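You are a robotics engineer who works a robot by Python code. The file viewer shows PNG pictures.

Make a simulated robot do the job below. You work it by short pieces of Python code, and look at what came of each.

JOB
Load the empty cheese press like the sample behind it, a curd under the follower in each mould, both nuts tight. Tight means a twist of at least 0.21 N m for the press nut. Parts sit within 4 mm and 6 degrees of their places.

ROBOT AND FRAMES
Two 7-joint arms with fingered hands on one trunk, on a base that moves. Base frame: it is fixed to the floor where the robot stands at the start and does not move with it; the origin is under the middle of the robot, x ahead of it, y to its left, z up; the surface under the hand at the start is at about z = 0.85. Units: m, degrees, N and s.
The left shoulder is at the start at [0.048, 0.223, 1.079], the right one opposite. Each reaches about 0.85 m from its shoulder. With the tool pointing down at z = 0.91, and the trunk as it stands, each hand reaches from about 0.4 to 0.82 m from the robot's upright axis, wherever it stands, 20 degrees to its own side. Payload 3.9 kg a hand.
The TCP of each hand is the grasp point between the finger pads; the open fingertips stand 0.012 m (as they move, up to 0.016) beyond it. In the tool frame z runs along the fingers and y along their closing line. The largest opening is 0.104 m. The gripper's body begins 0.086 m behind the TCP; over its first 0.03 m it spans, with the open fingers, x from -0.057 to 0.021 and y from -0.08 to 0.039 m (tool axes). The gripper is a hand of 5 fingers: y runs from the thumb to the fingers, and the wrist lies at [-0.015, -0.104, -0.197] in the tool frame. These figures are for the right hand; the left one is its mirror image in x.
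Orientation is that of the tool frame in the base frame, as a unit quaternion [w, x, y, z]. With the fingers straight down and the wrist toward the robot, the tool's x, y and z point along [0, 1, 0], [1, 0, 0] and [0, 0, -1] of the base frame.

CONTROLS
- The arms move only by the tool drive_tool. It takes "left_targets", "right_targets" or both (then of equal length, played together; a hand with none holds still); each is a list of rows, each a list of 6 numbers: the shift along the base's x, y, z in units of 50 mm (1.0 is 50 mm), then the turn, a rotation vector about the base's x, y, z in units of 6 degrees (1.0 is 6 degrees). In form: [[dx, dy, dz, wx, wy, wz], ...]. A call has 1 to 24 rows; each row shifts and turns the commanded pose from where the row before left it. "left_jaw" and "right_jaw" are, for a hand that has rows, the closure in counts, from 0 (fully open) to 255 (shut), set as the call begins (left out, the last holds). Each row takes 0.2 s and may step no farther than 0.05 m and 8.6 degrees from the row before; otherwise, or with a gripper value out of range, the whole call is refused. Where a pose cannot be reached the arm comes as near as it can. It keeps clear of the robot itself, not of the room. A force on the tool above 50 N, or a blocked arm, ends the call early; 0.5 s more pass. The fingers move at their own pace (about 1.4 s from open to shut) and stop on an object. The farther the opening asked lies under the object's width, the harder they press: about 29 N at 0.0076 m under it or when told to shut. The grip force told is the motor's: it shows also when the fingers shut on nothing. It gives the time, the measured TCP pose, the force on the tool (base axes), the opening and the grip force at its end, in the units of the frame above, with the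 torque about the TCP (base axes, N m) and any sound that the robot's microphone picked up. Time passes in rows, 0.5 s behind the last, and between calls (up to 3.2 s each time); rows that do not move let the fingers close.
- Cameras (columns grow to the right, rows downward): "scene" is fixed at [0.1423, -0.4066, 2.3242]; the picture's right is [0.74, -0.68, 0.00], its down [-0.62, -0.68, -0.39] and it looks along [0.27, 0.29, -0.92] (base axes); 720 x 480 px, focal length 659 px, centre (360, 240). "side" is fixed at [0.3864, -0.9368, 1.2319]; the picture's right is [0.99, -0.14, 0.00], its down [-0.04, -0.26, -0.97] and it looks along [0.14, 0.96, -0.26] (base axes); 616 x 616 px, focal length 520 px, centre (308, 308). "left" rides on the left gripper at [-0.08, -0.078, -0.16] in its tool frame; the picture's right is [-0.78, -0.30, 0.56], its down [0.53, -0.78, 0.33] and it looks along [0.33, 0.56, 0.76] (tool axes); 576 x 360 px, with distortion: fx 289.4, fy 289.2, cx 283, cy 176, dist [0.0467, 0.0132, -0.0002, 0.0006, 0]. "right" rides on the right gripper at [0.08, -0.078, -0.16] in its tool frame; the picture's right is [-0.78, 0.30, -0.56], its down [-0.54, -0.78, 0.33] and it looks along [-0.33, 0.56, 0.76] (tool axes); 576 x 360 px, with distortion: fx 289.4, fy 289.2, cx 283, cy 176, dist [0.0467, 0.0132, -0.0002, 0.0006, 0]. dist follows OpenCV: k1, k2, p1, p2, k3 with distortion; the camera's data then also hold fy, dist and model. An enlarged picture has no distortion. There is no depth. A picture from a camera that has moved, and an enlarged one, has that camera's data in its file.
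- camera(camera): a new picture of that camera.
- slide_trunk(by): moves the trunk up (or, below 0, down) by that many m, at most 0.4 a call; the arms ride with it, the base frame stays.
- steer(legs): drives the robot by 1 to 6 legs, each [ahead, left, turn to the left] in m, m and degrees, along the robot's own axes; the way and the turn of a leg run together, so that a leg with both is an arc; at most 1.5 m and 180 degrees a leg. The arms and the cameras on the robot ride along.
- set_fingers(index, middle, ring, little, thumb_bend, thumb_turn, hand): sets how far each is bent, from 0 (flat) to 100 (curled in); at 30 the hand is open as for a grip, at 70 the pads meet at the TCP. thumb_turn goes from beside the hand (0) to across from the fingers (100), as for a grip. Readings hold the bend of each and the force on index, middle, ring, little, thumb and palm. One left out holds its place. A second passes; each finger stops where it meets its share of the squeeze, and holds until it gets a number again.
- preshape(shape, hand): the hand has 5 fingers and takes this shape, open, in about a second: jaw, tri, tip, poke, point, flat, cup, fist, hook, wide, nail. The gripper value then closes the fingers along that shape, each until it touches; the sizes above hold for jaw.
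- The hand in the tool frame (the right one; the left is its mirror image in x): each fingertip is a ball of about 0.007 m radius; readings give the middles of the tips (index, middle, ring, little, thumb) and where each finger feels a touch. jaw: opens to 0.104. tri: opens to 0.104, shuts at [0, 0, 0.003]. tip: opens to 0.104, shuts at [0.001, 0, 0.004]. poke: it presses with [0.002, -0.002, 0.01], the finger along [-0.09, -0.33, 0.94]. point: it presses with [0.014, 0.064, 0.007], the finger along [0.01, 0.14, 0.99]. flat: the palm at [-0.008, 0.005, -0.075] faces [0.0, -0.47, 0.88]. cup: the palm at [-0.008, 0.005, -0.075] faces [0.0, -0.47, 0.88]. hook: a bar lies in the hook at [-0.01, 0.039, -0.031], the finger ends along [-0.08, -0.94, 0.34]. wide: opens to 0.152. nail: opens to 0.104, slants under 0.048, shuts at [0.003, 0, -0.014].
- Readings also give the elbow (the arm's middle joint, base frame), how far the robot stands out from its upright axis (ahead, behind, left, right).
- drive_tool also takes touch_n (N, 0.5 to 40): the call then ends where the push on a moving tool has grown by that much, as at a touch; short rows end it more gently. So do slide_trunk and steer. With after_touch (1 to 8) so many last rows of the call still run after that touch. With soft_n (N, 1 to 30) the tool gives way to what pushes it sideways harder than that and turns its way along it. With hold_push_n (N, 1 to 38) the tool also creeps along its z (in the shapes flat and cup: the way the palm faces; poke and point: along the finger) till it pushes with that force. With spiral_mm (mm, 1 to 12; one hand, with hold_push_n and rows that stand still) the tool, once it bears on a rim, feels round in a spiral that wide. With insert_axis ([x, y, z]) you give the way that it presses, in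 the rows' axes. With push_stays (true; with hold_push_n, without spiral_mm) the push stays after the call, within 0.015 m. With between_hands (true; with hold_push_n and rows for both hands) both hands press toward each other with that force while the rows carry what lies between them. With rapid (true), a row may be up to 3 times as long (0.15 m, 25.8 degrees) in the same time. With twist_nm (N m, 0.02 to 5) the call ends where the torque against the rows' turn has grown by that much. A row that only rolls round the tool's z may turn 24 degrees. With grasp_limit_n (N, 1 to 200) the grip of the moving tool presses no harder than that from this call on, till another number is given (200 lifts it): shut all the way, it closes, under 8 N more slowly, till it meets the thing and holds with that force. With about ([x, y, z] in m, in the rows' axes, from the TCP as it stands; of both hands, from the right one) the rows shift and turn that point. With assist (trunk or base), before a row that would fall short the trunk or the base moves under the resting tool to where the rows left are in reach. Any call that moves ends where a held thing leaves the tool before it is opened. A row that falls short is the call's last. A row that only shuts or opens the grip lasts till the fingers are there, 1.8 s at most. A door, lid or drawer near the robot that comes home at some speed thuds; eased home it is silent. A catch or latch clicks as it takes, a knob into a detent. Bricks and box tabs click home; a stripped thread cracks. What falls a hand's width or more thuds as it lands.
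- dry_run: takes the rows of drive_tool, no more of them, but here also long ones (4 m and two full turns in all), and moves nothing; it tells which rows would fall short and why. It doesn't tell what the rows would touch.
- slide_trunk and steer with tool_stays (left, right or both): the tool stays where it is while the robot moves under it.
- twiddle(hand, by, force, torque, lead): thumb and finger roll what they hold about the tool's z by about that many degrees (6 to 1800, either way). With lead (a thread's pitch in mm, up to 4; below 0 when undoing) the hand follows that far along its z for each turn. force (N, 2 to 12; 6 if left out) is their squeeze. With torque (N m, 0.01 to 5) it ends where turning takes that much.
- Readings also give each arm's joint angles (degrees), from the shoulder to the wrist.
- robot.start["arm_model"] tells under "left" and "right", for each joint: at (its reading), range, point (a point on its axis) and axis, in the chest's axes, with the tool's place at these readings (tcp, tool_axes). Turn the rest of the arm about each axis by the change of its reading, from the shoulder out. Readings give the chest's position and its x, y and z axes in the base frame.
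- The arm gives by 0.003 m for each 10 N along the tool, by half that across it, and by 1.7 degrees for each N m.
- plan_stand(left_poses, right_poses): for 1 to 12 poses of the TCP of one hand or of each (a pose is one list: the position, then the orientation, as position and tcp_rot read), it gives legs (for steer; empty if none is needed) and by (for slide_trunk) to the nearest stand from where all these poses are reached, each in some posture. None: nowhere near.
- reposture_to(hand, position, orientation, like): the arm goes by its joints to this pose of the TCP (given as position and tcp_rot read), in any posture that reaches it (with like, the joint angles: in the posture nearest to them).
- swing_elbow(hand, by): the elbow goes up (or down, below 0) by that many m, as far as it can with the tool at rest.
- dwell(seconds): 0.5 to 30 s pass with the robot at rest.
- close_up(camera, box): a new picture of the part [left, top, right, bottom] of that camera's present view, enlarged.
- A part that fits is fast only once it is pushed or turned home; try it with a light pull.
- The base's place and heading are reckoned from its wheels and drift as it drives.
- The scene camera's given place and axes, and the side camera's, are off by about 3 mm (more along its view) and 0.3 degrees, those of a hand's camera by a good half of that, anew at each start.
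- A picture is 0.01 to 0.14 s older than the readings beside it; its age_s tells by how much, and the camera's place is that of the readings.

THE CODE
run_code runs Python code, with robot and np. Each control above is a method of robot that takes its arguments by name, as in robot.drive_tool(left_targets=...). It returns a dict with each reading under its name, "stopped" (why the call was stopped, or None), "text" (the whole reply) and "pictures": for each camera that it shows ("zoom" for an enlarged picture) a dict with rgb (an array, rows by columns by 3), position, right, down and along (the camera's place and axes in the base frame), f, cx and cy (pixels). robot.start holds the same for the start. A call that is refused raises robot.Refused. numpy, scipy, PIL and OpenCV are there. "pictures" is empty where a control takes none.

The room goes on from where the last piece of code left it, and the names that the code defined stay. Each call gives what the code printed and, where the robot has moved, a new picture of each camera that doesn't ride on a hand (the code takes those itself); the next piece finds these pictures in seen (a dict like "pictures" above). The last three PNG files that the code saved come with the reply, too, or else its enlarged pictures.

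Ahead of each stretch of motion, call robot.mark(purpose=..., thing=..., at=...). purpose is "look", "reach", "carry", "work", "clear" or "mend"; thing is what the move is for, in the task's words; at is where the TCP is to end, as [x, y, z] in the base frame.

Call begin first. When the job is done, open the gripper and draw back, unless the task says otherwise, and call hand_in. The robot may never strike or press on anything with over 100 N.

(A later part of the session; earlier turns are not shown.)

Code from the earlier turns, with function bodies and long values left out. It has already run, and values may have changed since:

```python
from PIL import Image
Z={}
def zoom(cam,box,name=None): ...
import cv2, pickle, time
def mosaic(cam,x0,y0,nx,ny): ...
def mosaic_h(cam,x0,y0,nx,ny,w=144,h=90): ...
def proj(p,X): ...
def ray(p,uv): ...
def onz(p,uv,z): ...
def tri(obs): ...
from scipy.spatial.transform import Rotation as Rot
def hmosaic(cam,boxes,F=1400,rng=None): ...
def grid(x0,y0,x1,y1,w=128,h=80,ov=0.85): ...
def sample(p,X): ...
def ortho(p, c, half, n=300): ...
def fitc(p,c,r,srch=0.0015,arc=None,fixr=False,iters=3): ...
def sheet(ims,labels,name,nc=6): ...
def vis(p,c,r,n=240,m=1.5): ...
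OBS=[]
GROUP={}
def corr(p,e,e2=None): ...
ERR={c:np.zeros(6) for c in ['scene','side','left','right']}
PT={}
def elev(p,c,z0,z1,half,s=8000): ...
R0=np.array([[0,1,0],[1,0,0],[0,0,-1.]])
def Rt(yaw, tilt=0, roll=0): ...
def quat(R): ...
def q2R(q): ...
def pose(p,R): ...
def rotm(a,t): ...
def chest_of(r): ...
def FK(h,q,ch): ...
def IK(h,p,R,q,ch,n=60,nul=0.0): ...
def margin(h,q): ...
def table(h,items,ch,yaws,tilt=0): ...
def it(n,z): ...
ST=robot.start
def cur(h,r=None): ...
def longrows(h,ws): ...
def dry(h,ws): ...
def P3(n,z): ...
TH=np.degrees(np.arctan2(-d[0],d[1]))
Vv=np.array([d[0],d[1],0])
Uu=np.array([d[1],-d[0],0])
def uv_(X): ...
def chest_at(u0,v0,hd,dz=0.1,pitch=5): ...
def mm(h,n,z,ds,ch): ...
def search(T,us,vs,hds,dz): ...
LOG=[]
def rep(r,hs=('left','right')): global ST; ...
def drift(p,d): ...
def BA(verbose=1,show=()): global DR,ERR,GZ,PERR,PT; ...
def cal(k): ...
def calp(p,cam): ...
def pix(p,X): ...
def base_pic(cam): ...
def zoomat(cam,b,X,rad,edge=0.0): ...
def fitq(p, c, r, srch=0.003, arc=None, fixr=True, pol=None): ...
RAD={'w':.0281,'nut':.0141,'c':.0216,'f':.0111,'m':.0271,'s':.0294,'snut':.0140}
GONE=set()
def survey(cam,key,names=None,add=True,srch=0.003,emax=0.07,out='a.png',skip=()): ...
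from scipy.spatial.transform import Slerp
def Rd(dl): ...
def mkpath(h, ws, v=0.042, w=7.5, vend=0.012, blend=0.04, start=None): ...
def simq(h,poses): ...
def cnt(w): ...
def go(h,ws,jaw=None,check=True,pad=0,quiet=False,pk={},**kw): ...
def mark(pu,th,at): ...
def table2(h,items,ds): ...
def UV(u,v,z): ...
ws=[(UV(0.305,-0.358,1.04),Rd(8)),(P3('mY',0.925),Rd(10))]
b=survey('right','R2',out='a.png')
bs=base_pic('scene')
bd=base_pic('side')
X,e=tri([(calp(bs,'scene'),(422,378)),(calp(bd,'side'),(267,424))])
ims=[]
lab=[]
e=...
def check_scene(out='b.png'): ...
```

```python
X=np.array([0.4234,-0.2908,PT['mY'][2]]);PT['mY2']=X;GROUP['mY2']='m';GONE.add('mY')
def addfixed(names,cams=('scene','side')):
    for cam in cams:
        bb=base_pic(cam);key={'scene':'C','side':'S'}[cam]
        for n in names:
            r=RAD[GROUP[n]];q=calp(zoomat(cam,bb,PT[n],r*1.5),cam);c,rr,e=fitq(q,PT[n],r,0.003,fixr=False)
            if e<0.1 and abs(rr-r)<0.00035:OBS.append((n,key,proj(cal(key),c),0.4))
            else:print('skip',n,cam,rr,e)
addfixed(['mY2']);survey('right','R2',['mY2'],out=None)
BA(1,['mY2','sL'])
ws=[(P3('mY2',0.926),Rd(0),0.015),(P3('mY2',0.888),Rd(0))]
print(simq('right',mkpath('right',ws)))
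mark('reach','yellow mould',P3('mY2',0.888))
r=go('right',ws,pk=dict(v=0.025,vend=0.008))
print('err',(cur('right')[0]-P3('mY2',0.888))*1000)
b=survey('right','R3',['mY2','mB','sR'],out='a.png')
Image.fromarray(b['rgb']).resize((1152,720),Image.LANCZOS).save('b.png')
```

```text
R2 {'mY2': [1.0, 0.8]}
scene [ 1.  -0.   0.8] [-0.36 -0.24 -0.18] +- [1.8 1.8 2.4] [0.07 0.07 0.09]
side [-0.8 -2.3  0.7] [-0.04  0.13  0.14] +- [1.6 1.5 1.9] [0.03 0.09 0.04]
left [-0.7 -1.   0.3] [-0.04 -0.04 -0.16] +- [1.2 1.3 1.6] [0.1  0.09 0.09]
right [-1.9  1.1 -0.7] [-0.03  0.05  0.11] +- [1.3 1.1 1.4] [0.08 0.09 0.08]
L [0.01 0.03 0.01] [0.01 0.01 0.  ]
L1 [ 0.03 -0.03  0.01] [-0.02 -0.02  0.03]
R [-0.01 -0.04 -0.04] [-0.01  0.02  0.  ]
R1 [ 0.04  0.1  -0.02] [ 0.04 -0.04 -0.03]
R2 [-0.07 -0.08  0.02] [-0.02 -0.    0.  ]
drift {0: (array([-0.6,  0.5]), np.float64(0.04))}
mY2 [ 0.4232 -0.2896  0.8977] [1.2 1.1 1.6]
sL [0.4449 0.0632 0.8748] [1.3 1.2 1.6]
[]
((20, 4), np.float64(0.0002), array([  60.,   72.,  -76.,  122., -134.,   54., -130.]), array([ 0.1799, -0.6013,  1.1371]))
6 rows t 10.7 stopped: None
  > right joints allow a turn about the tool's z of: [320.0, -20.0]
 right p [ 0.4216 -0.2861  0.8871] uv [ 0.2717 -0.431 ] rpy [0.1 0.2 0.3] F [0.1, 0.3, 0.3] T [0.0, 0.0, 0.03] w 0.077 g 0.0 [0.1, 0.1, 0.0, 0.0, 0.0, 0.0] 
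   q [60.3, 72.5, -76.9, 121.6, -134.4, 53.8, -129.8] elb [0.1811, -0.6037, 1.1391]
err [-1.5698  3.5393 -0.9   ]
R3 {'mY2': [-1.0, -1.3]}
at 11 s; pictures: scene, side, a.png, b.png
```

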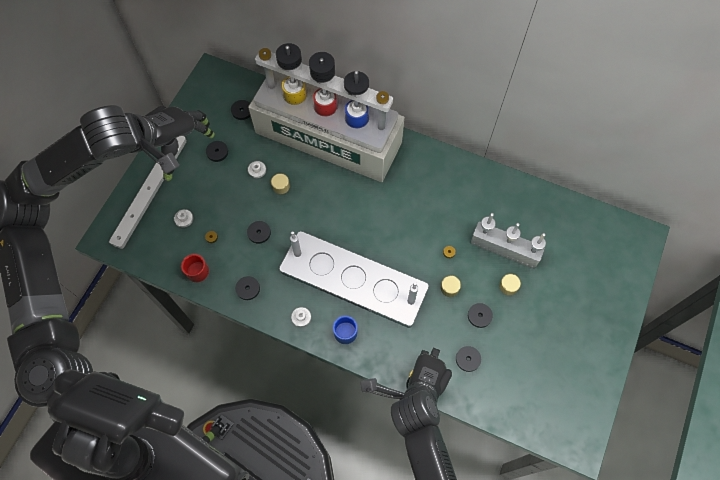

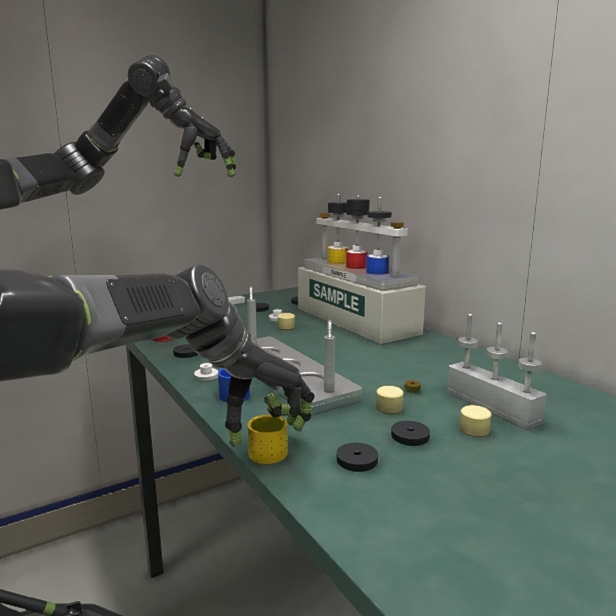

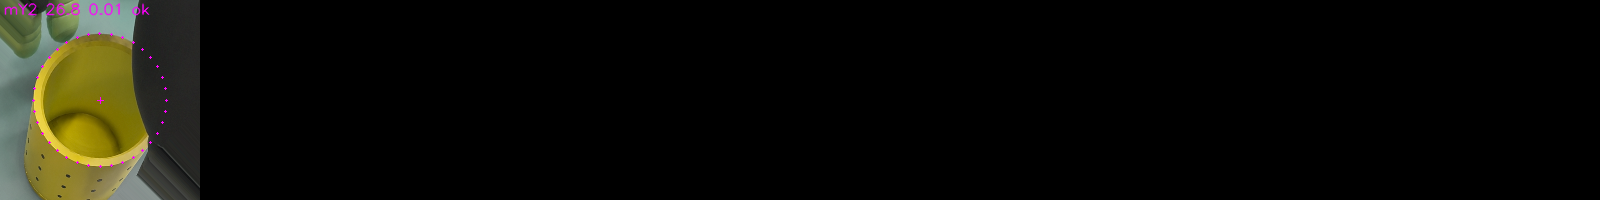

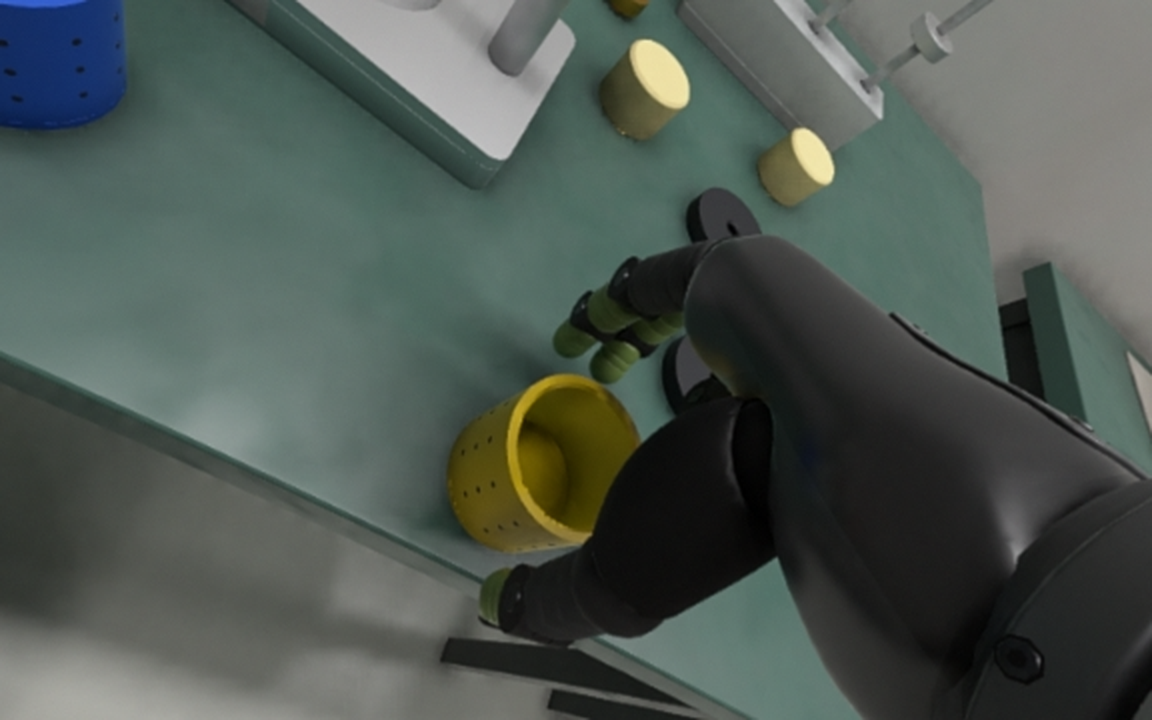

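```python
MOUNT={}
for h in ['left','right']:
    p,R=cur(h,robot.start);c=robot.start['pictures'][h]
    Rc=np.stack([c['right'],c['down'],c['along']],1)
    U_,_,V_=np.linalg.svd(Rc);Rc=U_@V_
    MOUNT[h]=(R.T@(c['position']-p),R.T@Rc);print(h,MOUNT[h])
def tcp_from(c,h):
    Rc=np.stack([c['right'],c['down'],c['along']],1);U_,_,V_=np.linalg.svd(Rc);Rc=U_@V_
    R=Rc@MOUNT[h][1].T;return c['position']-R@MOUNT[h][0],R
def rpy(R): return np.round(Rot.from_matrix(R@R0.T).as_euler('xyz',degrees=True)-[0,0,TH],2)
for k in ['R1','R2','R3']:
    p,R=tcp_from(Z[k],'right');print(k,p,rpy(R))
for i in range(2):
    p,R=tcp_from(base_pic('right'),'right');print(p,rpy(R))
print(robot.dry_run(right_targets=[[0,0,0,0,0,0]])['text'])
p,R=cur('right');print(np.array(ST['right_fingertips'])@R.T+p)
```

```text
left (array([-0.0807, -0.0782, -0.1599]), array([[-0.7749,  0.5356,  0.3355],
       [-0.2958, -0.7765,  0.5565],
       [ 0.5586,  0.332 ,  0.7601]]))
right (array([ 0.0788, -0.0787, -0.1618]), array([[-0.7765, -0.5328, -0.3365],
       [ 0.2938, -0.7785,  0.5545],
       [-0.5575,  0.3317,  0.7611]]))
R1 [ 0.5304 -0.1099  1.1671] [-0.02  0.15 -9.9 ]
R2 [ 0.4136 -0.2139  0.925 ] [ 0.2  -0.4   9.91]
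R3 [ 0.4221 -0.2867  0.8861] [0.24 0.18 0.43]
[ 0.4221 -0.2867  0.8861] [0.24 0.18 0.43]
[ 0.4221 -0.2867  0.8861] [0.24 0.18 0.43]
every row is in reach
right fingertips at the last pose, as now bent (base frame): [[0.46, -0.261, 0.884], [0.467, -0.277, 0.884], [0.426, -0.313, 0.943], [0.43, -0.323, 0.95], [0.38, -0.306, 0.885]]
[[ 0.4591 -0.2599  0.8828]
 [ 0.4668 -0.2766  0.8822]
 [ 0.4258 -0.3119  0.9424]
 [ 0.4289 -0.3221  0.9497]
 [ 0.3798 -0.3053  0.8848]]
at 11 s; pictures: scene, side
```

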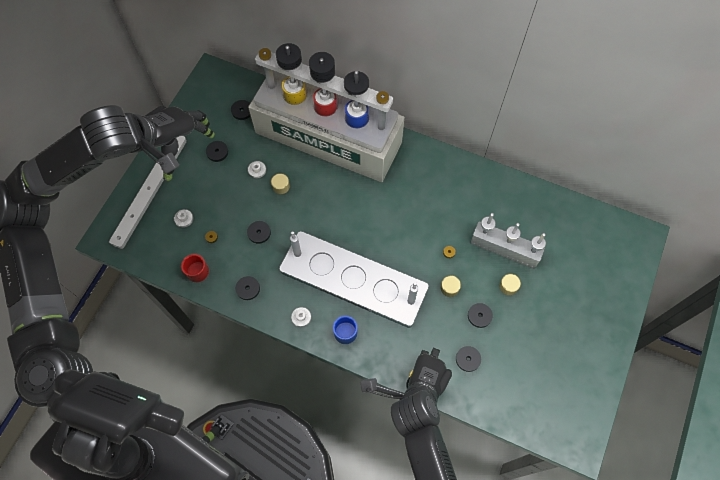

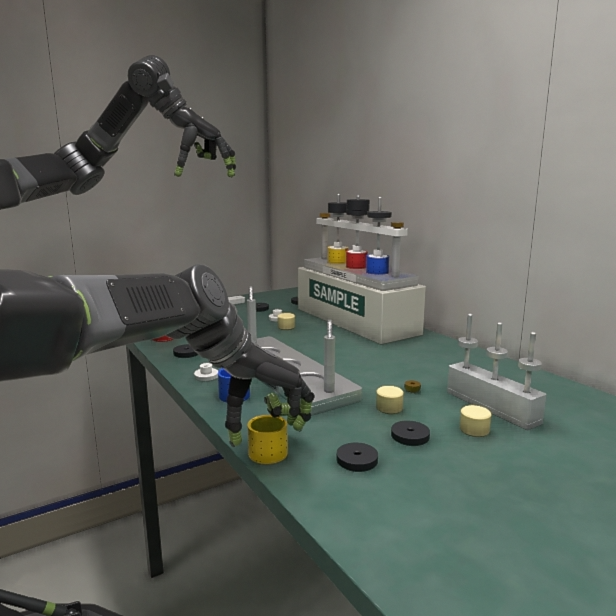

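```python
# nominal mounts, symmetric
Rm=(MOUNT['right'][1]+np.diag([-1,1,1])@MOUNT['left'][1]@np.diag([-1,1,1]))/2
U_,_,V_=np.linalg.svd(Rm);Rm=U_@V_
MOUNT={'right':(np.array([0.08,-0.078,-0.16]),Rm),'left':(np.array([-0.08,-0.078,-0.16]),np.diag([-1,1,1])@Rm@np.diag([-1,1,1]))}
def toolcam(p,h):
    q=dict(p);q['position']=MOUNT[h][0];q['right'],q['down'],q['along']=MOUNT[h][1].T
    return corr(q,ERR[h])
def ballpts(q,c,r,n=36):
    d=c-q['position'];d/=np.linalg.norm(d);a=np.cross(d,[0,0.3,1]);a/=np.linalg.norm(a);b_=np.cross(d,a)
    t_=np.linspace(0,2*np.pi,n,endpoint=False)
    return proj(q,c+r*(np.cos(t_)[:,None]*a+np.sin(t_)[:,None]*b_))
def circ(c,r,n=48):
    t_=np.linspace(0,2*np.pi,n,endpoint=False);return np.array(c)+r*np.stack([np.cos(t_),np.sin(t_),0*t_],1)
def draw(q,uvs,s=2,gam=0.7,cols=[(255,0,255),(0,255,255),(255,128,0),(255,0,0),(0,255,0)]):
    im=cv2.resize(np.clip(255*(q['rgb']/255.)**gam,0,255).astype(np.uint8),None,fx=s,fy=s,interpolation=cv2.INTER_CUBIC)
    for i,uv in enumerate(uvs):
        for a in np.reshape(uv,(-1,2)):
            if np.all(np.abs(a)<1e4):cv2.circle(im,(int(round((a[0]*s-.5)*8)),int(round((a[1]*s-.5)*8))),10,cols[i%len(cols)],-1,cv2.LINE_AA,3)
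    return im
pz=zoom('right',[190,160,390,330]);q=toolcam(pz,'right')
tips=np.array(ST['right_fingertips'])
Image.fromarray(draw(q,[np.concatenate([ballpts(q,tips[i],0.007) for i in(0,1,4)])],3)).save('a.png')
pz=zoom('side',[215,370,325,480]);q=calp(pz,'side');p,R=cur('right')
Image.fromarray(draw(q,[np.concatenate([ballpts(q,p+R@tips[i],0.007) for i in(0,1,4)]),proj(q,circ(PT['mY2'],.027))],2)).save('b.png')
```

```text
at 11 s; pictures: a.png, b.png
```

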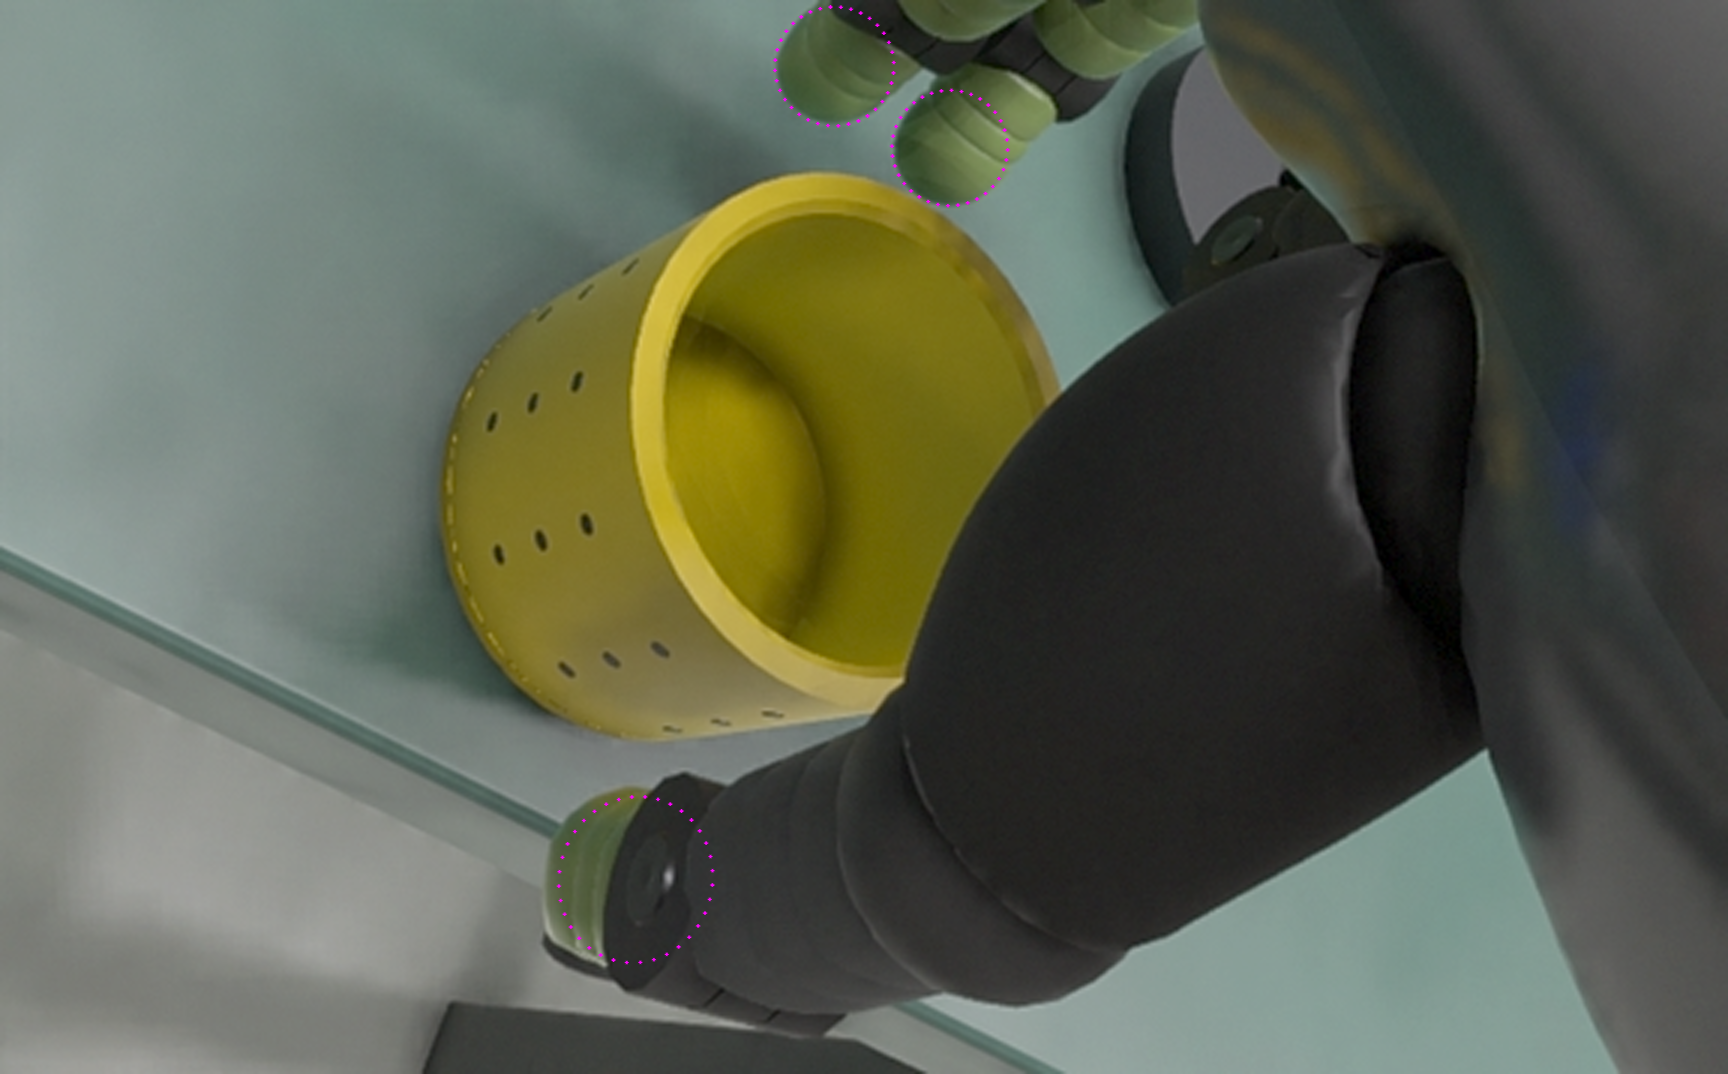

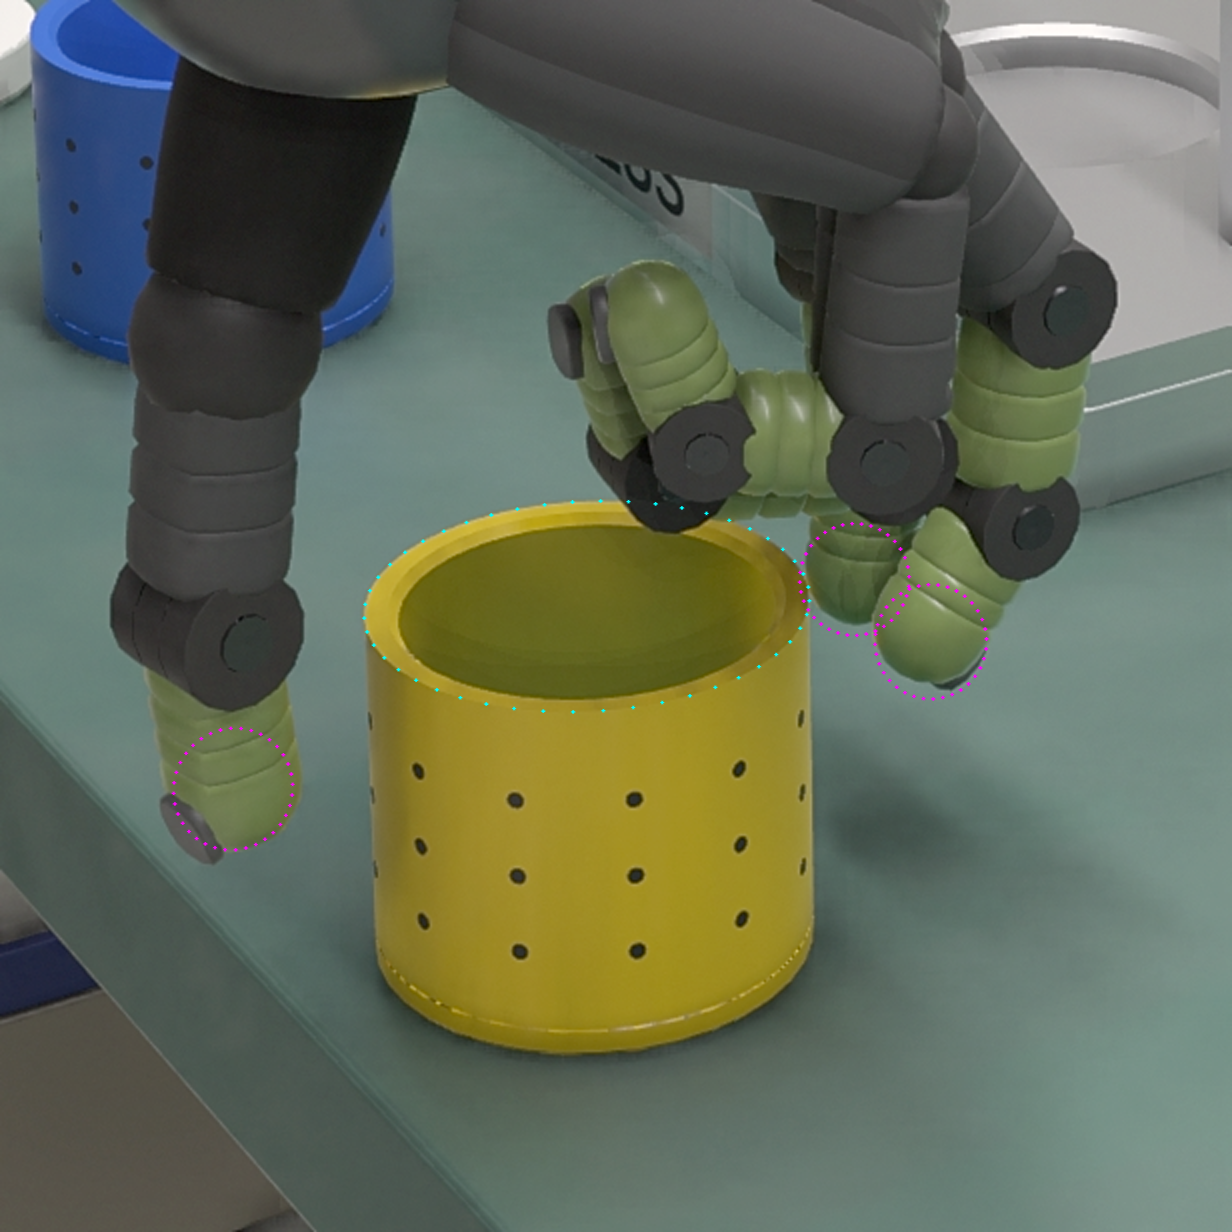

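```python
def cmdpose(h,n=5):
    acc=[]
    for i in range(n):
        o=np.full(3,(i-(n-1)/2)/n*0.001)
        r=robot.dry_run(**{h+'_targets':[list(map(float,o/.05))+[0,0,0]]})
        acc.append(np.array([v for k,v in r.items() if 'fingertips' in k and k!='text'][0])-o)
    W=np.mean(acc,0);T=np.array(ST[h+'_fingertips'])
    Rr,rs=Rot.align_vectors(W-W.mean(0),T-T.mean(0));R=Rr.as_matrix()
    return W.mean(0)-R@T.mean(0),R,rs
for h in ['right','left']:
    p,R,rs=cmdpose(h);print(h,p,rpy(R),rs,'| reading',cur(h)[0],rpy(cur(h)[1]))
def rel(h,X,r,b=None,srch=0.005,arc=None,freez=True):
    # circle near X as the hand camera sees it; gives its centre and the TCP, both by the same camera pose
    b=b or base_pic(h);q=calp(zoomat(h,b,np.array(X),r*1.25+srch),h)
    c,rr,e=fitq(q,X,r,srch,arc=arc,fixr=False)
    im=vis(q,c,rr,300)
    if freez:c=q['position']+(c-q['position'])*r/rr
    p,R=tcp_from(b,h)
    return c,p,R,rr,e,im
c,p,R,rr,e,im=rel('right',PT['mY2'],0.02705);print('mould in tool',R.T@(c-p)*1000,'world',(c-p)*1000,rr,e,'=> TCP',PT['mY2']-(c-p))
```

```text
right [ 0.4224 -0.2865  0.8879] [ 0.61 -0.24  0.29] 0.0008255476417659751 | reading [ 0.4216 -0.2861  0.8871] [0.13 0.22 0.31]
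left [0.332  0.2926 1.2247] [ -0.37   0.21 -10.24] 0.0010712329930744585 | reading [0.3323 0.2915 1.2238] [  0.     0.   -10.05]
mould in tool [-3.2705 -0.1359 -8.5954] world [ 1.2483 -3.0682  8.5804] 0.02682347920638962 0.01773665574523287 => TCP [ 0.4219 -0.2866  0.8891]
at 11 s; pictures: scene, side, 229_zoom.png
```

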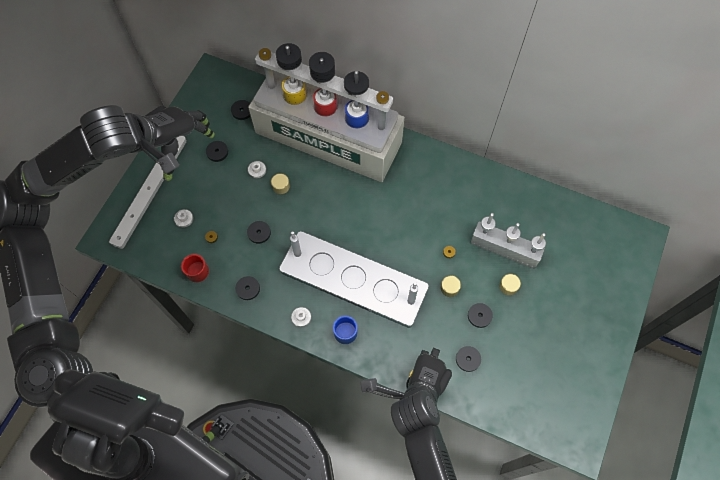

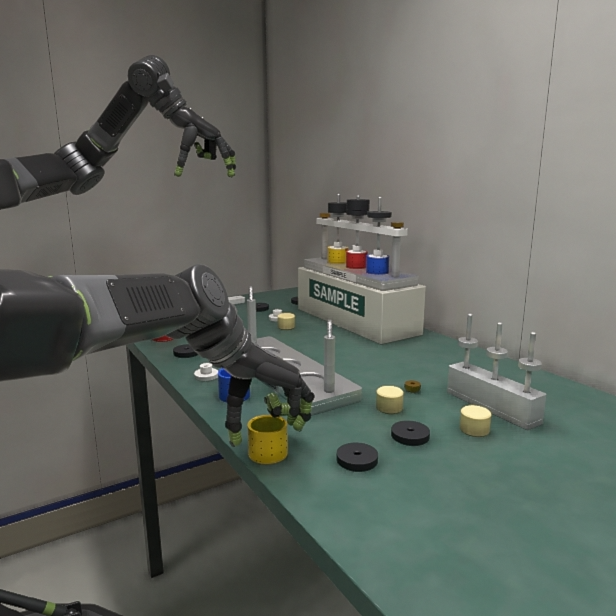

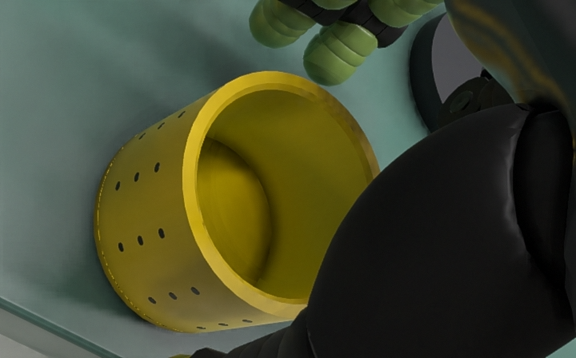

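```python
CMD={'right':(np.array([0.4221,-0.2866,0.8882]),Rd(0.3)),'left':(np.array([0.3329,0.2927,1.2240]),Rd(-10.1))}
def meas(h): return np.array(ST[h+'_position']),q2R(ST[h+'_tcp_rot'])
def cur(h,r=None): return (CMD[h][0].copy(),CMD[h][1].copy()) if r is None else (np.array(r[h+'_position']),q2R(r[h+'_tcp_rot']))
def resync(h):
    p,R,_=cmdpose(h,3);pm,Rm_=meas(h);pc,Rc=tcp_from(base_pic(h),h)
    CMD[h]=((2*p+pm+pc)/4,Rot.from_matrix([Rm_,Rc]).mean().as_matrix());print('  resync',h,'dry',p,'read',pm,'cam',pc)
def rep(r,hs=('left','right')):
    global ST
    ST={**ST,**{k:v for k,v in r.items() if k!='pictures'}}
    LOG.append(r['text'])
    print('t',r.get('time_s'),'stopped:',r['stopped'])
    known=('time_s','trunk','robot x','stands','chest','left_','right_','right joints allow','left joints allow')
    for l in r['text'].split('\n'):
        if not l.startswith(known):print('  >',l)
    for h in hs:
        p,R=meas(h)
        print(f' {h} p',p,'-cmd',np.round((p-CMD[h][0])*1000,1),'rpy',rpy(R),'F',ST[h+'_contact_force'],'T',ST[h+'_ft_torque'],'w',ST[h+'_grip_width'],'g',ST[h+'_grasp_force'],ST[h+'_finger forces'],'\n   q',ST[h+'_joint angles'],'tips',[ST[h+'_fingertips'][i] for i in(0,1,4)])
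def play(h,poses,jaw=None,check=True,pad=0,**kw):
    poses=list(poses)+[poses[-1] if len(poses) else cur(h)]*pad
    rows=longrows(h,poses)
    if check:
        t_=robot.dry_run(**{h+'_targets':rows[:24]})['text']
        if 'every row is in reach' not in t_: print('NOT MOVED:',t_);raise RuntimeError('reach')
    for i in range(0,len(rows),24):
        a={h+'_targets':rows[i:i+24],**kw}
        if jaw is not None and i==0:a[h+'_jaw']=jaw
        r=robot.drive_tool(**a);CMD[h]=(np.array(poses[min(i+23,len(poses)-1)][0],float),poses[min(i+23,len(poses)-1)][1]);print(len(rows),'rows',end=' ');rep(r,[h])
        if r['stopped'] or 'hold_push_n' in kw or 'soft_n' in kw:resync(h)
        if r['stopped']:break
    return r
def go(h,ws,jaw=None,pk={},**kw): return play(h,mkpath(h,ws,**pk),jaw,**kw)
def step(h,d,R=None,n=1,**kw):
    p,R0_=cur(h);R=R0_ if R is None else R;sl=Slerp([0,1],Rot.from_matrix([R0_,R]))
    return play(h,[(p+np.array(d)*(i+1)/n,sl((i+1)/n).as_matrix()) for i in range(n)],**kw)
r=step('right',[0.0011,-0.0028,0],Rd(0),jaw=255,grasp_limit_n=7,pad=4)
c,p,R,rr,e,im=rel('right',PT['mY2'],0.02705);print('mould in tool',R.T@(c-p)*1000,'world',(c-p)*1000,rr,e)
def fixed(cam,X,r,srch=0.004,arc=None,fixr=False):
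    q=calp(zoomat(cam,base_pic(cam),np.array(X),r*1.3+srch),cam);c,rr,e=fitq(q,X,r,srch,arc=arc,fixr=fixr)
    return c,rr,e,vis(q,c,rr,300),q
c2,rr,e,im2,q=fixed('side',PT['mY2'],0.02705);print('side',(c2-PT['mY2'])*1000,rr,e)
sheet([im,im2],['hand','side'],'a.png',2)
```

```text
5 rows t 12.1 stopped: None
 right p [ 0.4233 -0.2904  0.889 ] -cmd [ 0.1 -1.   0.8] rpy [ 0.1   0.06 -0.2 ] F [0.0, 0.6, -0.7] T [0.0, -0.01, 0.0] w 0.0494 g 1.8 [0.6, 0.1, 0.0, 0.1, 0.6, 0.1] 
   q [60.3, 72.8, -76.7, 121.5, -134.1, 53.9, -129.8] tips [[0.0091, 0.0283, 0.0042], [-0.0093, 0.0292, 0.0039], [0.0001, -0.0371, 0.0034]]
mould in tool [ 0.0562 -2.3224 -7.6394] world [-2.1152 -0.8922  7.6477] 0.026853589761507146 0.008926154079811545
side [-1.9908 -0.6311  0.    ] 0.026992817204365815 0.021320539413616328
at 12 s; pictures: scene, side, a.png
```

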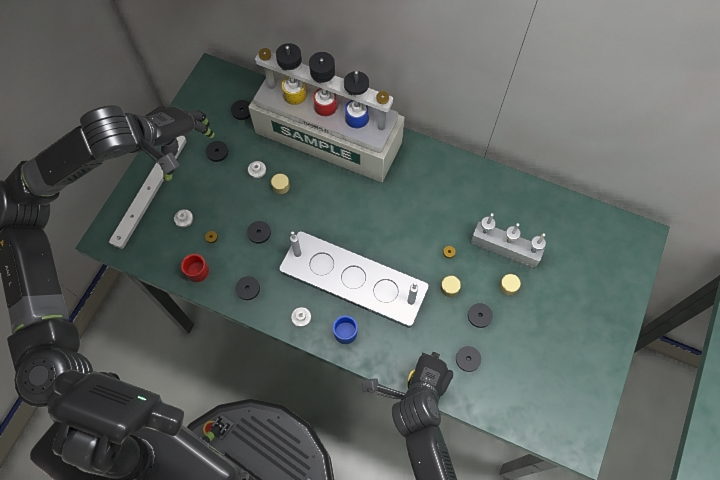

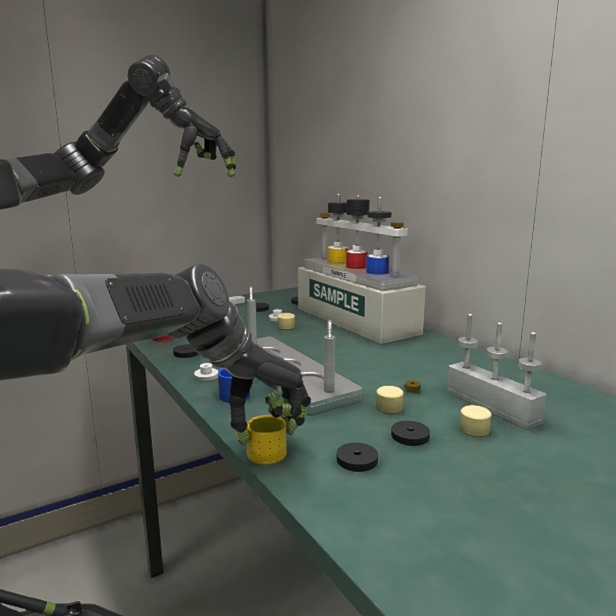

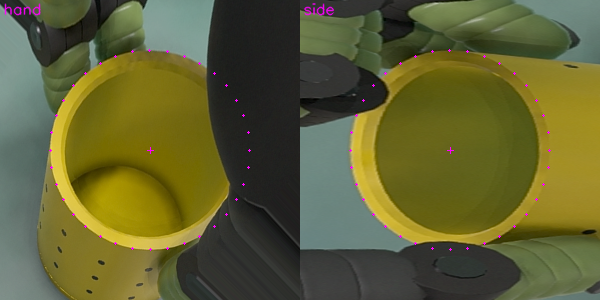

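```python
r=robot.camera(camera='right');print(r['text'])
c,p,R,rr,e,im=rel('right',PT['mY2'],0.02705);print('mould in tool',R.T@(c-p)*1000,rr,e)
print(robot.dry_run(right_targets=[[0]*6])['text'])
print(np.array(ST['right_fingertips'])@CMD['right'][1].T+CMD['right'][0])
```

```text
taken
mould in tool [ 0.0569 -2.339  -7.666 ] 0.02685830068641679 0.01289056966676827
every row is in reach
right fingertips at the last pose, as now bent (base frame): [[0.446, -0.27, 0.884], [0.454, -0.287, 0.884], [0.427, -0.316, 0.943], [0.431, -0.326, 0.95], [0.39, -0.305, 0.885]]
[[ 0.4455 -0.2697  0.884 ]
 [ 0.4537 -0.2862  0.8843]
 [ 0.4271 -0.3152  0.9435]
 [ 0.43   -0.3254  0.9508]
 [ 0.3892 -0.3042  0.8848]]
at 12 s; pictures: scene, side, 240_zoom.png
```

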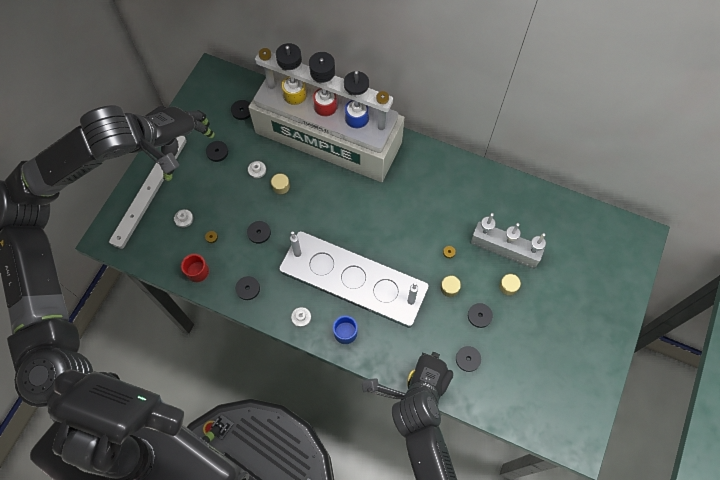

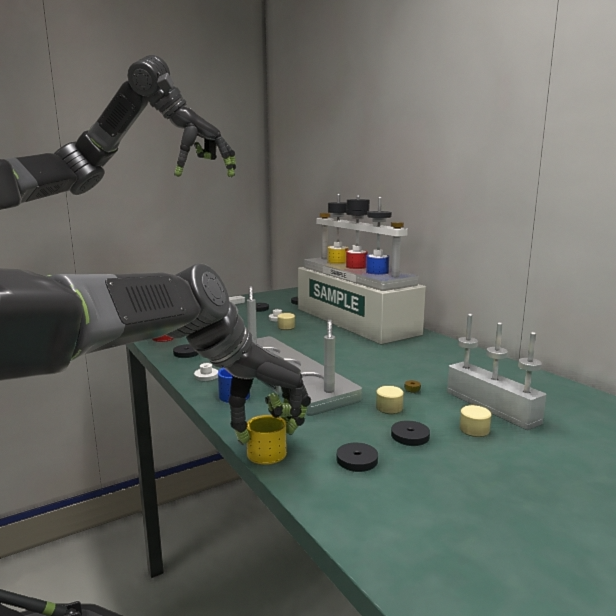

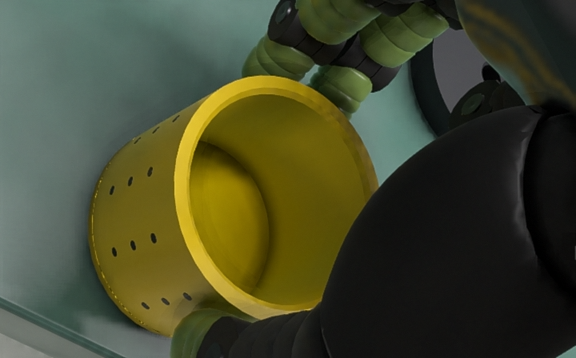

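```python
r=step('right',[0,0,0],jaw=255,grasp_limit_n=7)
if ST['right_grasp_force']>4:
    c,p,R,rr,e,im=rel('right',PT['mY2'],0.02705);off=R.T@(c-p);print('in tool',off*1000)
    GONE.add('mY2')
    Rg=Rd(0);tgt=P3('sL',0.881+0.046)-Rg@off
    p0=cur('right')[0]
    ws=[(p0+[0,0,0.075],Rg,0.04),(UV(0.33,-0.21,0.97),Rg,0.08),(np.r_[tgt[:2],0.96],Rg,0.025),(tgt,Rg)]
    print(simq('right',mkpath('right',ws)))
    mark('carry','yellow mould',tgt-[0,0,0.013])
    r=go('right',ws,pk=dict(vend=0.008))
    b=base_pic('right');Image.fromarray(b['rgb']).resize((1152,720),Image.LANCZOS).save('b.png')
    p,R=cur('right');X=p+R@off
    c,p,R,rr,e,im=rel('right',X,0.02705,b);print('in tool',R.T@(c-p)*1000,rr,e)
    q=calp(zoomat('side',base_pic('side'),X-[0,0,0.02],0.07),'side')
    Image.fromarray(draw(q,[proj(q,circ(X,.027)),proj(q,circ(PT['sL'],.0294))],2)).save('a.png')
```

```text
1 rows t 12.9 stopped: None
 right p [ 0.4233 -0.2904  0.8888] -cmd [ 0.1 -1.   0.6] rpy [ 0.1   0.06 -0.2 ] F [-1.0, -0.1, 0.0] T [0.0, 0.02, 0.03] w 0.0466 g 6.4 [3.3, 4.1, 0.0, 0.0, 7.2, 0.0] 
   q [60.3, 72.8, -76.7, 121.5, -134.1, 53.8, -129.8] tips [[0.0091, 0.0283, 0.0042], [-0.0089, 0.0273, 0.0039], [-0.0004, -0.0347, 0.0034]]
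in tool [-0.327  -2.3611 -7.7349]
((18, 4), np.float64(0.0002), array([  73.,   10.,  -81.,   85., -141.,   78., -115.]), array([ 0.3194, -0.2913,  1.0992]))
14 rows t 16.8 stopped: None
 right p [0.4468 0.0644 0.9174] -cmd [-0.1 -0.1 -1.9] rpy [-0.06  0.1  -0.2 ] F [0.2, -0.7, -0.6] T [-0.02, 0.0, -0.02] w 0.0462 g 6.8 [3.2, 3.8, 0.1, 0.0, 6.7, 0.0] 
   q [74.2, 11.0, -81.2, 86.6, -140.6, 78.0, -113.9] tips [[0.0091, 0.0283, 0.0042], [-0.0081, 0.0274, 0.0041], [-0.0004, -0.0347, 0.0034]]
in tool [-1.11   -1.5511 -6.1026] 0.026806960888878312 0.06333315217954671
at 17 s; pictures: scene, side, b.png, a.png
```

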